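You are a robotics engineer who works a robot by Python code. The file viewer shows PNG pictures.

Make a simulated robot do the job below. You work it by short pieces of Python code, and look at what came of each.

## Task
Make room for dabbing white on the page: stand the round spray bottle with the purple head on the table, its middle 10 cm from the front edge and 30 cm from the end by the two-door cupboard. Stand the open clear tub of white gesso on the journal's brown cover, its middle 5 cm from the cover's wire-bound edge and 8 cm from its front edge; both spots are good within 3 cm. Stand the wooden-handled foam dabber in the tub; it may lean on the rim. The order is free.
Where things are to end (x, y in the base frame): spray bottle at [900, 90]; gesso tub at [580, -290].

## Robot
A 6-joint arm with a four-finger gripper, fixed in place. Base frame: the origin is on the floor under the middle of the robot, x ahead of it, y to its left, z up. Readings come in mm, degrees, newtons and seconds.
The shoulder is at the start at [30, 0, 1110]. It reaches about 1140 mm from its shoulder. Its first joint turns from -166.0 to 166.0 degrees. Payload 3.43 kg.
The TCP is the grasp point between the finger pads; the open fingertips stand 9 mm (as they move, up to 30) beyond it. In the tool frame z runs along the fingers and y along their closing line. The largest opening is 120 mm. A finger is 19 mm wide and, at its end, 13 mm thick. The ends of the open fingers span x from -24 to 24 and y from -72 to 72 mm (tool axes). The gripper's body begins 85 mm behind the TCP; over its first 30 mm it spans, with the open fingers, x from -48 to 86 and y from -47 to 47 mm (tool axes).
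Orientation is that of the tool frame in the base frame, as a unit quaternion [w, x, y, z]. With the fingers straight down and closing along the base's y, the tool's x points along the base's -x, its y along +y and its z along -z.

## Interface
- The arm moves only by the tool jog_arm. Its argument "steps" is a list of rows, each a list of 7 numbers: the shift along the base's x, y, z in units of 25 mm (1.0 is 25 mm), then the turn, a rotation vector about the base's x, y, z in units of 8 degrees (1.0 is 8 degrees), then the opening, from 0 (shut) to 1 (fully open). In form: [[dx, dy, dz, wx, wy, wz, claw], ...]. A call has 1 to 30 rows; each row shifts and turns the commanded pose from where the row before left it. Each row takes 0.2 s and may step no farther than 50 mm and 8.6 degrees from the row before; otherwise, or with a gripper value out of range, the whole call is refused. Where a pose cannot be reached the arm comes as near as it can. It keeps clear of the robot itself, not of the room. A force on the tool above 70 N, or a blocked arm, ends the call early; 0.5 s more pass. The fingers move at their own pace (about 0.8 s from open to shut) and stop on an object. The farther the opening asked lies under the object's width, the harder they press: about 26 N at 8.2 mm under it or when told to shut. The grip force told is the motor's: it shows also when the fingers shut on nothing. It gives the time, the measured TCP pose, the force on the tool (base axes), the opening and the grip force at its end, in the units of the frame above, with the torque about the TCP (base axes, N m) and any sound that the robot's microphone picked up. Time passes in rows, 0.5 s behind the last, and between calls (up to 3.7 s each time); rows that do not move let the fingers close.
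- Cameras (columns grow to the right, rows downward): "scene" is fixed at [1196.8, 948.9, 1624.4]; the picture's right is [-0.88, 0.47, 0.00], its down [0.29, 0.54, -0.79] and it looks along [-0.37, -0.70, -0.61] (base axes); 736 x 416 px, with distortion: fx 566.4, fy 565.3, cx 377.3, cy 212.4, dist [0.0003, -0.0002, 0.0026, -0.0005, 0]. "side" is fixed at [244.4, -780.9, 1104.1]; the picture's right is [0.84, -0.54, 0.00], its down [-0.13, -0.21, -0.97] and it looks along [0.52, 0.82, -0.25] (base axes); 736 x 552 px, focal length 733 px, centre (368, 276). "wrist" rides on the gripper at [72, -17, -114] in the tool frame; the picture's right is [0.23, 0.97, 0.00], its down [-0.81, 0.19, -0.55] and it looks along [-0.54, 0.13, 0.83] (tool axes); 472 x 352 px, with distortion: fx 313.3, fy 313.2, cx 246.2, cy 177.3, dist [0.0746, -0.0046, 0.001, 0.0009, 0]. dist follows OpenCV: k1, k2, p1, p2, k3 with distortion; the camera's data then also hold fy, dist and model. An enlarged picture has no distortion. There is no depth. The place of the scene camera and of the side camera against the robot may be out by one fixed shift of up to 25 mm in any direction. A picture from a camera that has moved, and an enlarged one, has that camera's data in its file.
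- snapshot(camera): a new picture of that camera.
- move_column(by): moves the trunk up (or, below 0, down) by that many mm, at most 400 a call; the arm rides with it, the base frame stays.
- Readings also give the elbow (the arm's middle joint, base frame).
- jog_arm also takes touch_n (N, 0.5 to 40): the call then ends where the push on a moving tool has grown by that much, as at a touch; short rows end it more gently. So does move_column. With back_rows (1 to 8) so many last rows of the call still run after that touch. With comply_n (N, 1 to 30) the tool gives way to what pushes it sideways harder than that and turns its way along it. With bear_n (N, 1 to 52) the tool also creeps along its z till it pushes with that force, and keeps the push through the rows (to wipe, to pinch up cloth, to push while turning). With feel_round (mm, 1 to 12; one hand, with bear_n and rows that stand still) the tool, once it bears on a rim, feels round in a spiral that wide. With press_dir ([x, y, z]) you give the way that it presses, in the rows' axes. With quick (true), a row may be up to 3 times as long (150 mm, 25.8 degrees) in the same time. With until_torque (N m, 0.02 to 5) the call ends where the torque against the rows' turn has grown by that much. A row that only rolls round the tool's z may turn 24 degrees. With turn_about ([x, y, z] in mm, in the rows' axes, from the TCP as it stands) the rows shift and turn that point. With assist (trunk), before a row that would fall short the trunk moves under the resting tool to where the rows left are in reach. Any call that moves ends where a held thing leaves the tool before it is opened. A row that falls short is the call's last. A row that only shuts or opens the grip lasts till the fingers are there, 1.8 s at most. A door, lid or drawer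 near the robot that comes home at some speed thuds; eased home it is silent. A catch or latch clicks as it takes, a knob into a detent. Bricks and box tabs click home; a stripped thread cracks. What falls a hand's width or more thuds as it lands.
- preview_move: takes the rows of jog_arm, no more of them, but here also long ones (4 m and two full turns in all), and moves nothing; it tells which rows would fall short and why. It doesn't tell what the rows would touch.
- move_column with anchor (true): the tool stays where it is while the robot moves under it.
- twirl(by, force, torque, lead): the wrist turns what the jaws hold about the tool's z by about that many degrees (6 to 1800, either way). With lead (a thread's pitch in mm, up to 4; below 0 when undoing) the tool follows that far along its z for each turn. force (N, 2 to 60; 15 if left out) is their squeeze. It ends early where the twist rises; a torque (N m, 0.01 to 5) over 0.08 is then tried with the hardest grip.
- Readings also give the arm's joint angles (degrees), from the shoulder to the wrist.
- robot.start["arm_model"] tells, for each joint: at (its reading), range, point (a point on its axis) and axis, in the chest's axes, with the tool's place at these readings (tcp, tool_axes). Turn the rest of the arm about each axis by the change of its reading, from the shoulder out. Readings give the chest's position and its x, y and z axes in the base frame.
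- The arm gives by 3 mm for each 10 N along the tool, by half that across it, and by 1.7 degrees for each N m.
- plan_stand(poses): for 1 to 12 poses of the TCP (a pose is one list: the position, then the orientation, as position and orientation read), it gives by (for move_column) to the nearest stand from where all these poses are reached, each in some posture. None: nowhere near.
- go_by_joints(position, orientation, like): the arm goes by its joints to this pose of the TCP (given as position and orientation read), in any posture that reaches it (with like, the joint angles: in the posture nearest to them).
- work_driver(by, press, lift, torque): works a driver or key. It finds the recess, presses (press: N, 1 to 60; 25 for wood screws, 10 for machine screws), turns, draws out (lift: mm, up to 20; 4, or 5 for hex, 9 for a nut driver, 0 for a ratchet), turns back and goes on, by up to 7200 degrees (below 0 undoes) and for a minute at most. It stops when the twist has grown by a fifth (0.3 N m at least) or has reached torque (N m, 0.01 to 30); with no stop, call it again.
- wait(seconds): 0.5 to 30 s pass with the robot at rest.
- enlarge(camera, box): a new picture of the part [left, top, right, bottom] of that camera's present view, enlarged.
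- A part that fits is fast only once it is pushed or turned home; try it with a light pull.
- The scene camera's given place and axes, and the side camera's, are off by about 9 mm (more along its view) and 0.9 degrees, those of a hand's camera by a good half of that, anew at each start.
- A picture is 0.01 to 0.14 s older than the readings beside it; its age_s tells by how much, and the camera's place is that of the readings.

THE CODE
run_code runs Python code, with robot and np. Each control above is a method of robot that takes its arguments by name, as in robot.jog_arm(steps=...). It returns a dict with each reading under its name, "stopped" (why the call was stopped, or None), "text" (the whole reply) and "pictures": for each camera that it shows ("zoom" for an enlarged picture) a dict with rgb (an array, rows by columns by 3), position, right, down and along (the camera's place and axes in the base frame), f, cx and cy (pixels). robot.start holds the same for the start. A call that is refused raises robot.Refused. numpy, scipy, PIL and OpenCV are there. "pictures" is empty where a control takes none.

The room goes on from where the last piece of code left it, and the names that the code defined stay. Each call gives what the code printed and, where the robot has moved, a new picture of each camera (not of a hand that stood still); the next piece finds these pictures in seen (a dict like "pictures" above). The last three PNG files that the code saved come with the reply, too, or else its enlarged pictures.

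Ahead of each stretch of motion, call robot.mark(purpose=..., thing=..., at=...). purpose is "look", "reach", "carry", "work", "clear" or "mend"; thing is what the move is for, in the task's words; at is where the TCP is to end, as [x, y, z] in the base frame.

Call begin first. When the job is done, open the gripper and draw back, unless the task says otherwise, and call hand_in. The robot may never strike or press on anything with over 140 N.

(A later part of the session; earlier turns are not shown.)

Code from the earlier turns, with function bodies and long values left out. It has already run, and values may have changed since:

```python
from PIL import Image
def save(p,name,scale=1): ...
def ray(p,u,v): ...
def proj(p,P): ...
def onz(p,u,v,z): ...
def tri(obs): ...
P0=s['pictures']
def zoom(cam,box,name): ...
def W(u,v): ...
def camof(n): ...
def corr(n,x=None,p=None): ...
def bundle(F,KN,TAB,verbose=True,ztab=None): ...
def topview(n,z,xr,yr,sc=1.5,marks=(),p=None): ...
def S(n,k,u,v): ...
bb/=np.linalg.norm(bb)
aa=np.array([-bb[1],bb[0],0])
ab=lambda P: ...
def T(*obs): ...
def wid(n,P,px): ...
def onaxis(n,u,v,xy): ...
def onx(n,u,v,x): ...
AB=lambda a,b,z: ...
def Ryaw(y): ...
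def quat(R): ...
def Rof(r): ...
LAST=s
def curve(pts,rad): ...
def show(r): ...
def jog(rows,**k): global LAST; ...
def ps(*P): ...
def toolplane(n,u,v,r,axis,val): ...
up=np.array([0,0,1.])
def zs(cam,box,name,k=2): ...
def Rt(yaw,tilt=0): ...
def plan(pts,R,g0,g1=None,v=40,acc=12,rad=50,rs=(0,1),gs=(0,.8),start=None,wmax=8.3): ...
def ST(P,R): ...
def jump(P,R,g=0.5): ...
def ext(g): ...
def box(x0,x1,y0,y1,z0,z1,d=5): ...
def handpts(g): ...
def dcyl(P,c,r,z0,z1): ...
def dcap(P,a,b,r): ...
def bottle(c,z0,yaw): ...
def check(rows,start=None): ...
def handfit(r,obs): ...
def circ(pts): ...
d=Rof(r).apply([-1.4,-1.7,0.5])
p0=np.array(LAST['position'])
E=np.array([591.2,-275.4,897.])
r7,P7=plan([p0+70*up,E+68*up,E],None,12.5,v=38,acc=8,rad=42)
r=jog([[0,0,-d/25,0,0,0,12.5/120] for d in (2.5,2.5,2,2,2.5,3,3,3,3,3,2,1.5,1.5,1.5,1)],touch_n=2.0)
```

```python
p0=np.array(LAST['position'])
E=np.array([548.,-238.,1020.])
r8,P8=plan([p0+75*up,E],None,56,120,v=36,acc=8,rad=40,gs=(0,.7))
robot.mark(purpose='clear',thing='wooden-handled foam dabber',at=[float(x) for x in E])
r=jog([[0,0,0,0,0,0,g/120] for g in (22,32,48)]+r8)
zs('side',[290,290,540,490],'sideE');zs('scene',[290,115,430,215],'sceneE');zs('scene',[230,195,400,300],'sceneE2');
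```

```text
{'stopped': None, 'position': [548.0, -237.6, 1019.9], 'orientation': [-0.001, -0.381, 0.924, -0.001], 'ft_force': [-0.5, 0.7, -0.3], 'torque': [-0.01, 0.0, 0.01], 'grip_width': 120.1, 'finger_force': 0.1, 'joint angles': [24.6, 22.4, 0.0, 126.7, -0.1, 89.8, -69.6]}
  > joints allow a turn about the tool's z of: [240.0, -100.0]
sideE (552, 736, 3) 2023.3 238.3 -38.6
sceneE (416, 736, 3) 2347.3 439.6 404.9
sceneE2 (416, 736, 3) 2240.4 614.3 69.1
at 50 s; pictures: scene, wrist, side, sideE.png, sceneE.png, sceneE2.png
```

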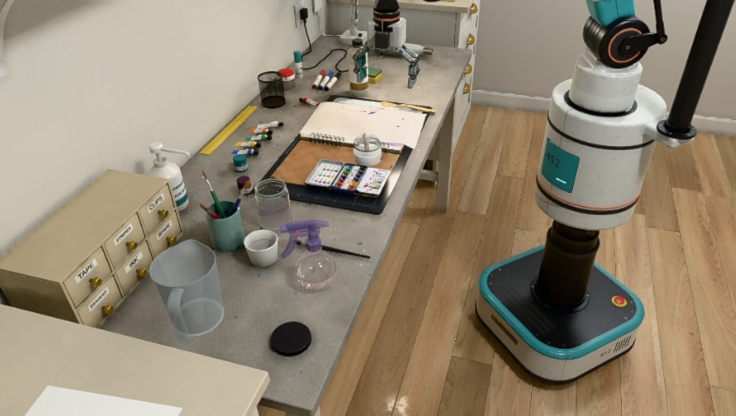

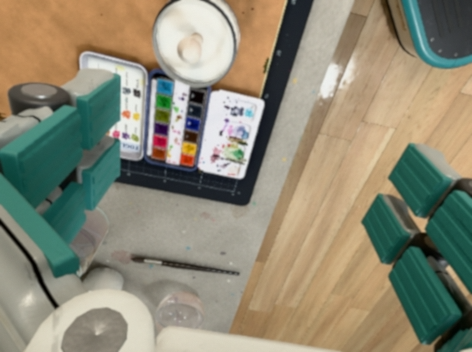

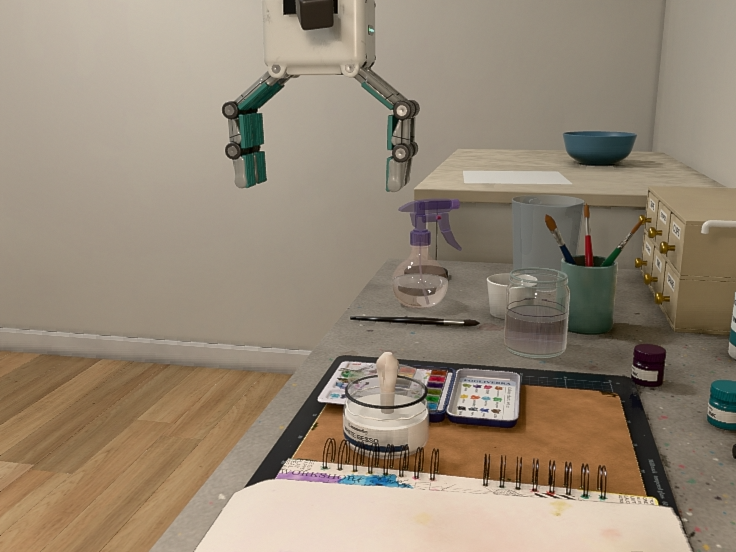

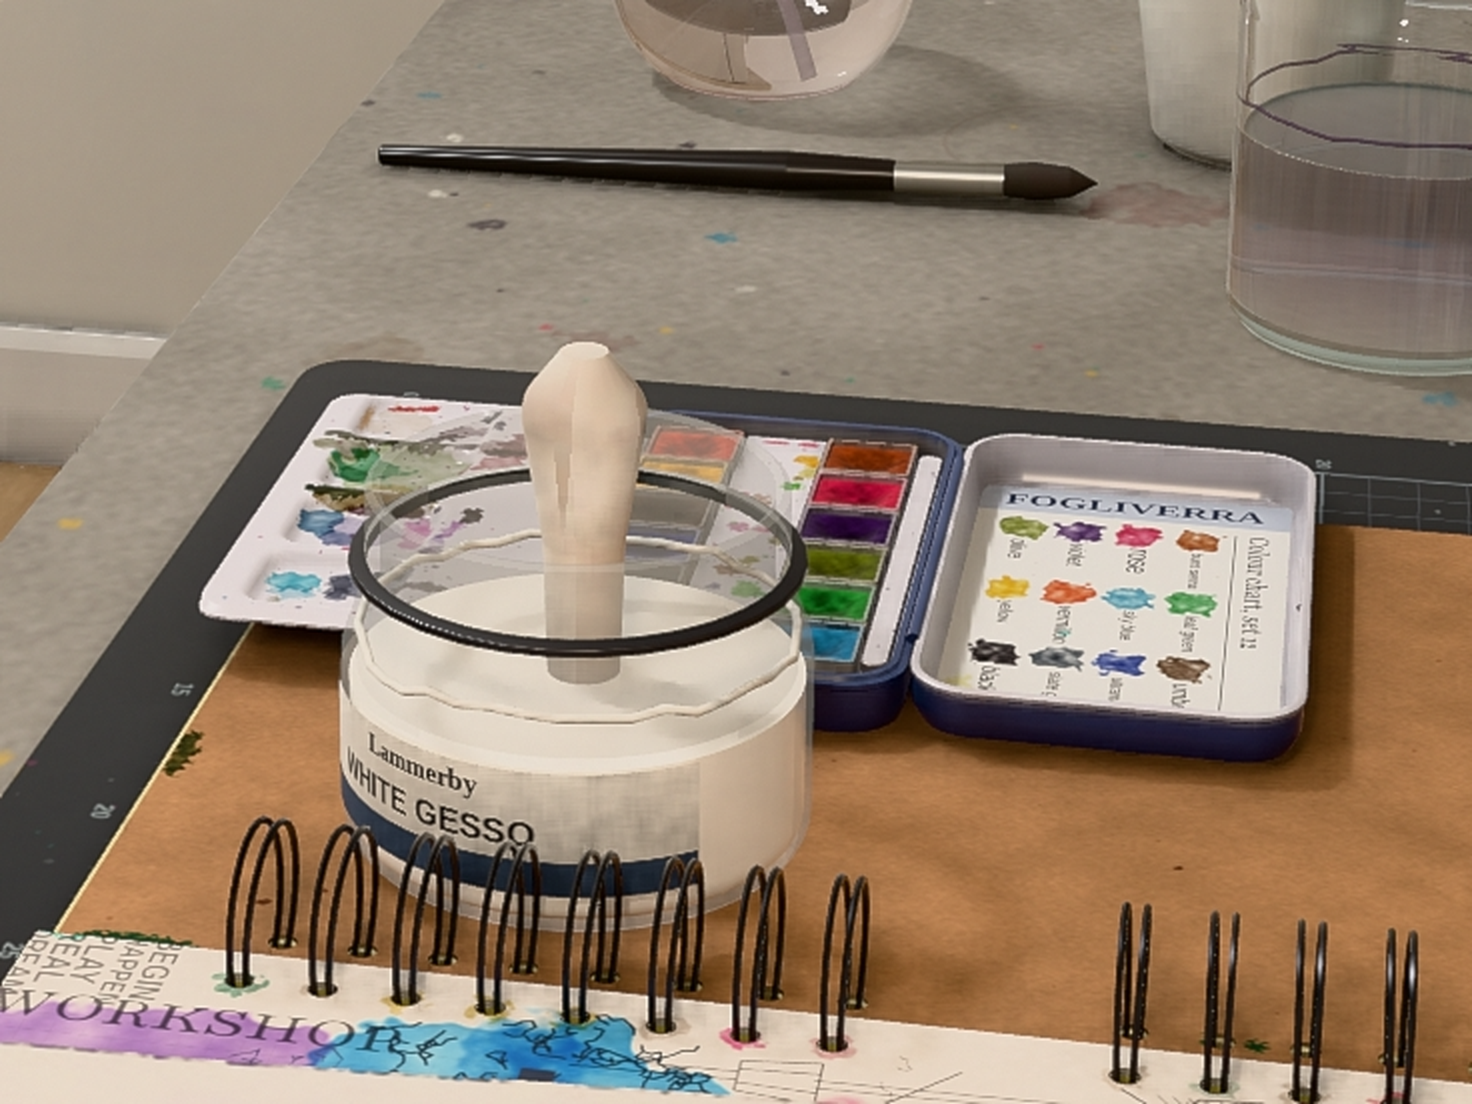

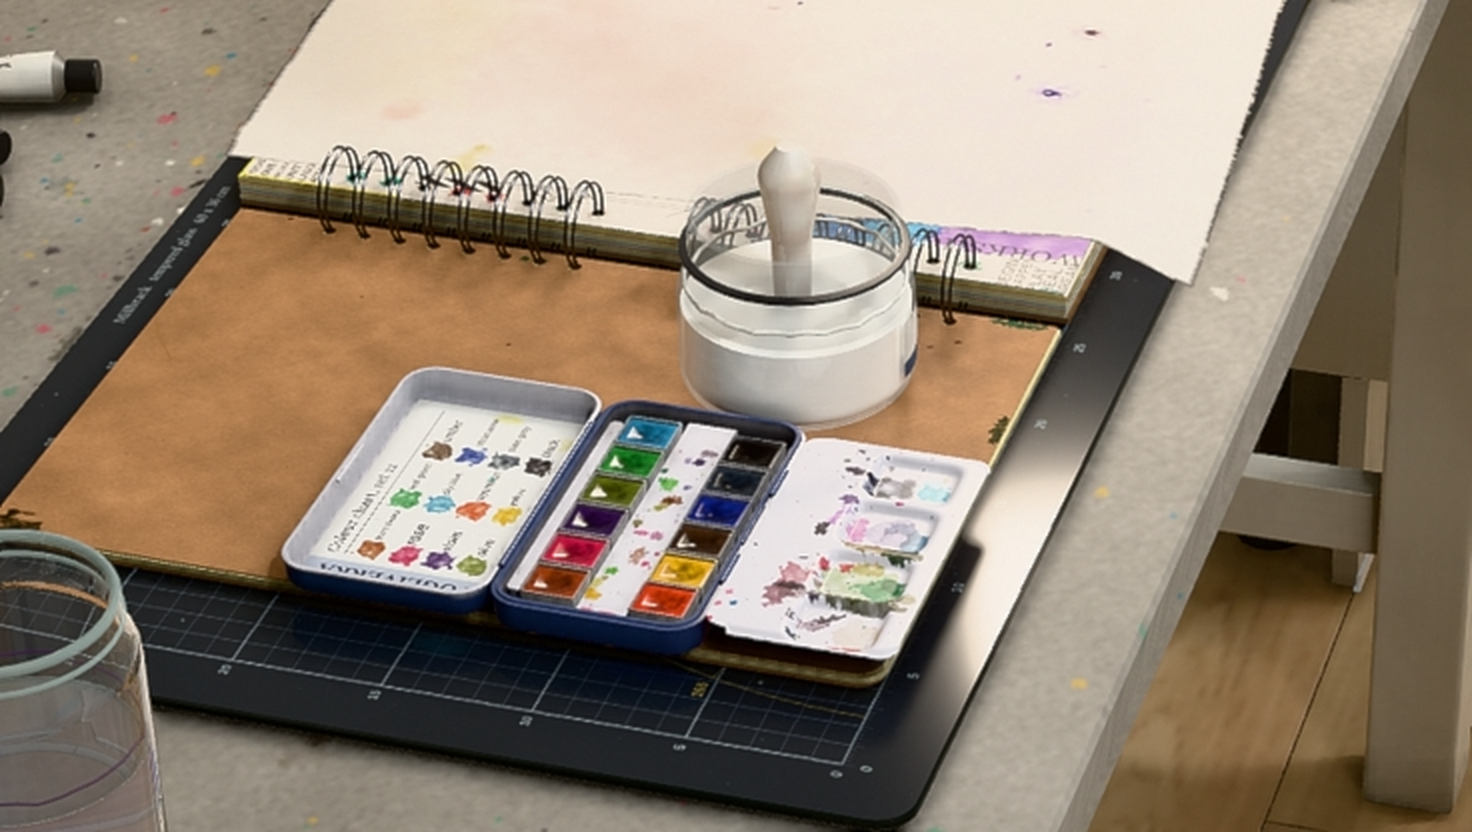

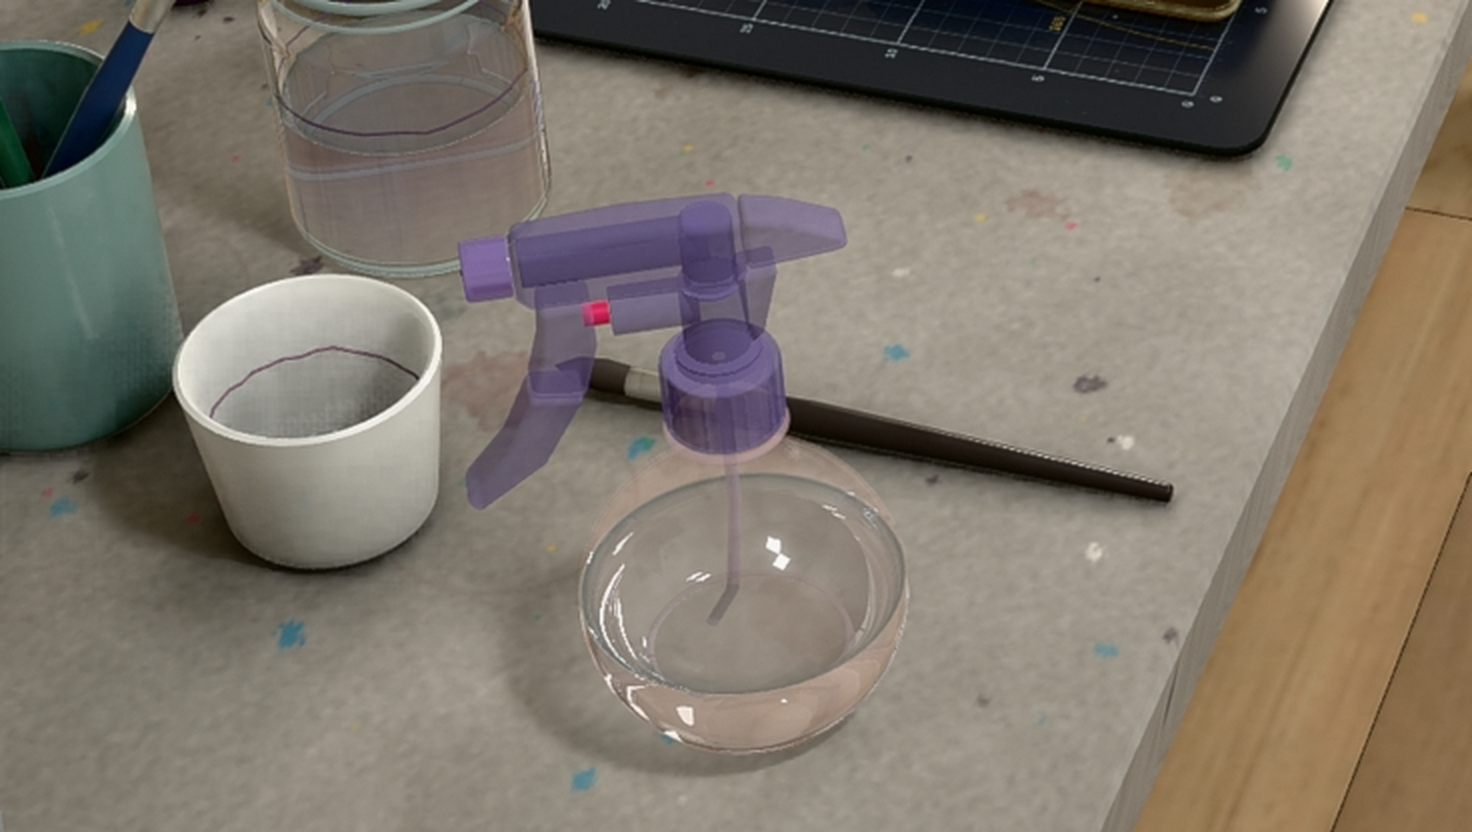

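```python
X,e=T(S('sideE',2,579,563),S('sceneE',2,796,250));print('tub ring',X,ab(X),e,'to given',np.hypot(X[0]-580,X[1]+290))
X,e=T(S('sideE',2,584,350),S('sceneE',2,787,151));print('dabber top',X,e)
B=onz(corr('sceneE2'),*S('sceneE2',2,719,360)[1:],873.6);print('bottle',B)
c=onz(corr('scene0'),316,407,760);f1=onz(corr('sceneE2'),*S('sceneE2',2,1140,740)[1:],760)
print('from front',(B-f1)@bb,'from end',(c-B)@aa)
a=np.asarray(P0['scene']['rgb']).astype(int);b=np.asarray(seen['scene']['rgb']).astype(int)
Image.fromarray(np.clip(np.abs(a-b).max(2)*3,0,255).astype(np.uint8)).resize((1472,832)).save('diff.png')
```

```text
tub ring [ 591.3 -270.3  819.4] [ 53.4  78.4 819.4] [0.3, 0.3] to given 22.70326265347563
dabber top [ 593.1 -270.2  857.2] [0.2, 0.2]
bottle [902.7  94.2 873.6]
from front 108.87330471993359 from end 289.2070774502835
at 50 s; pictures: diff.png
```

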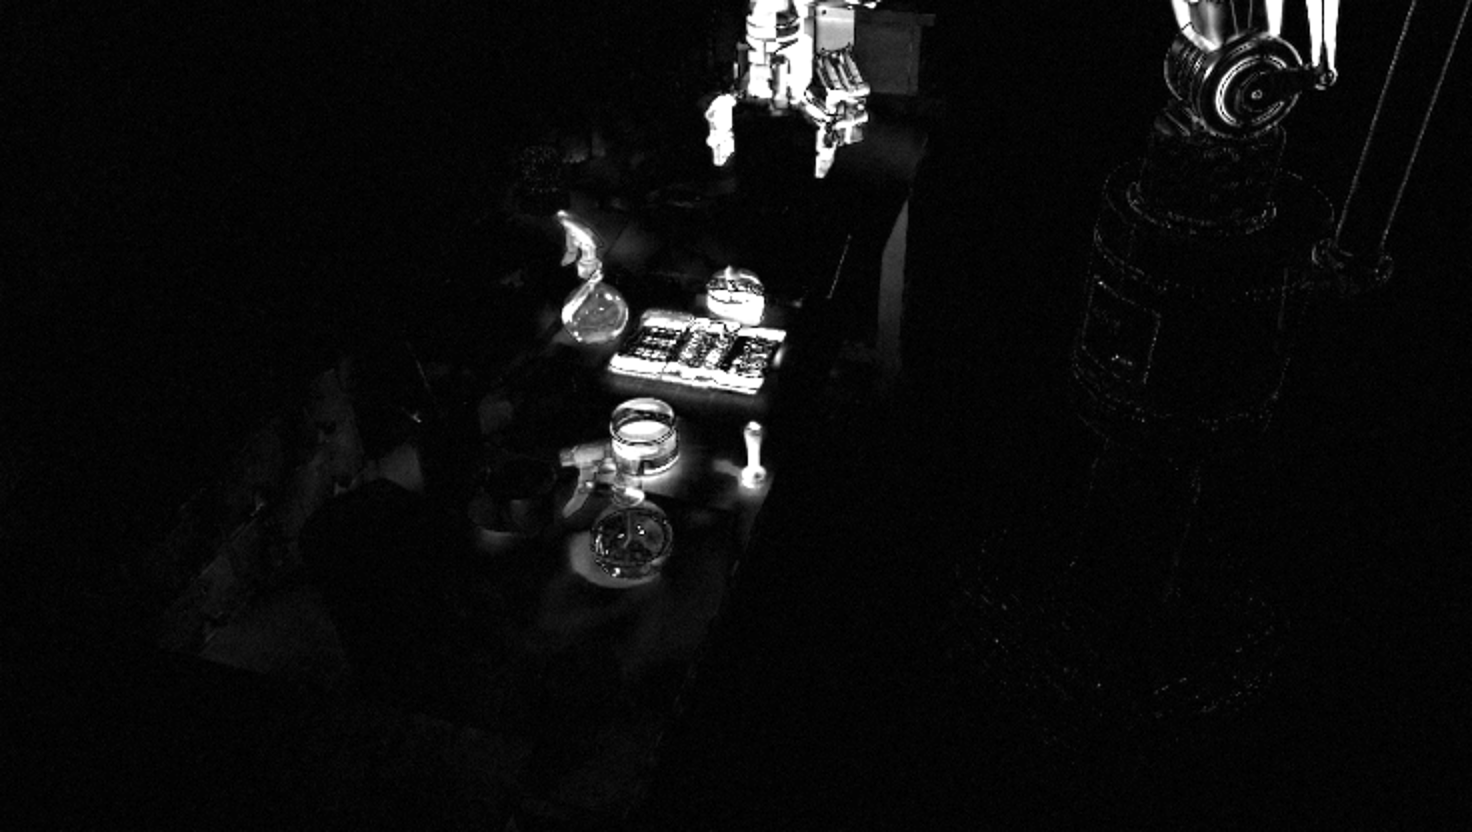

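Request:
hand_in()

```text
Handed in.
```

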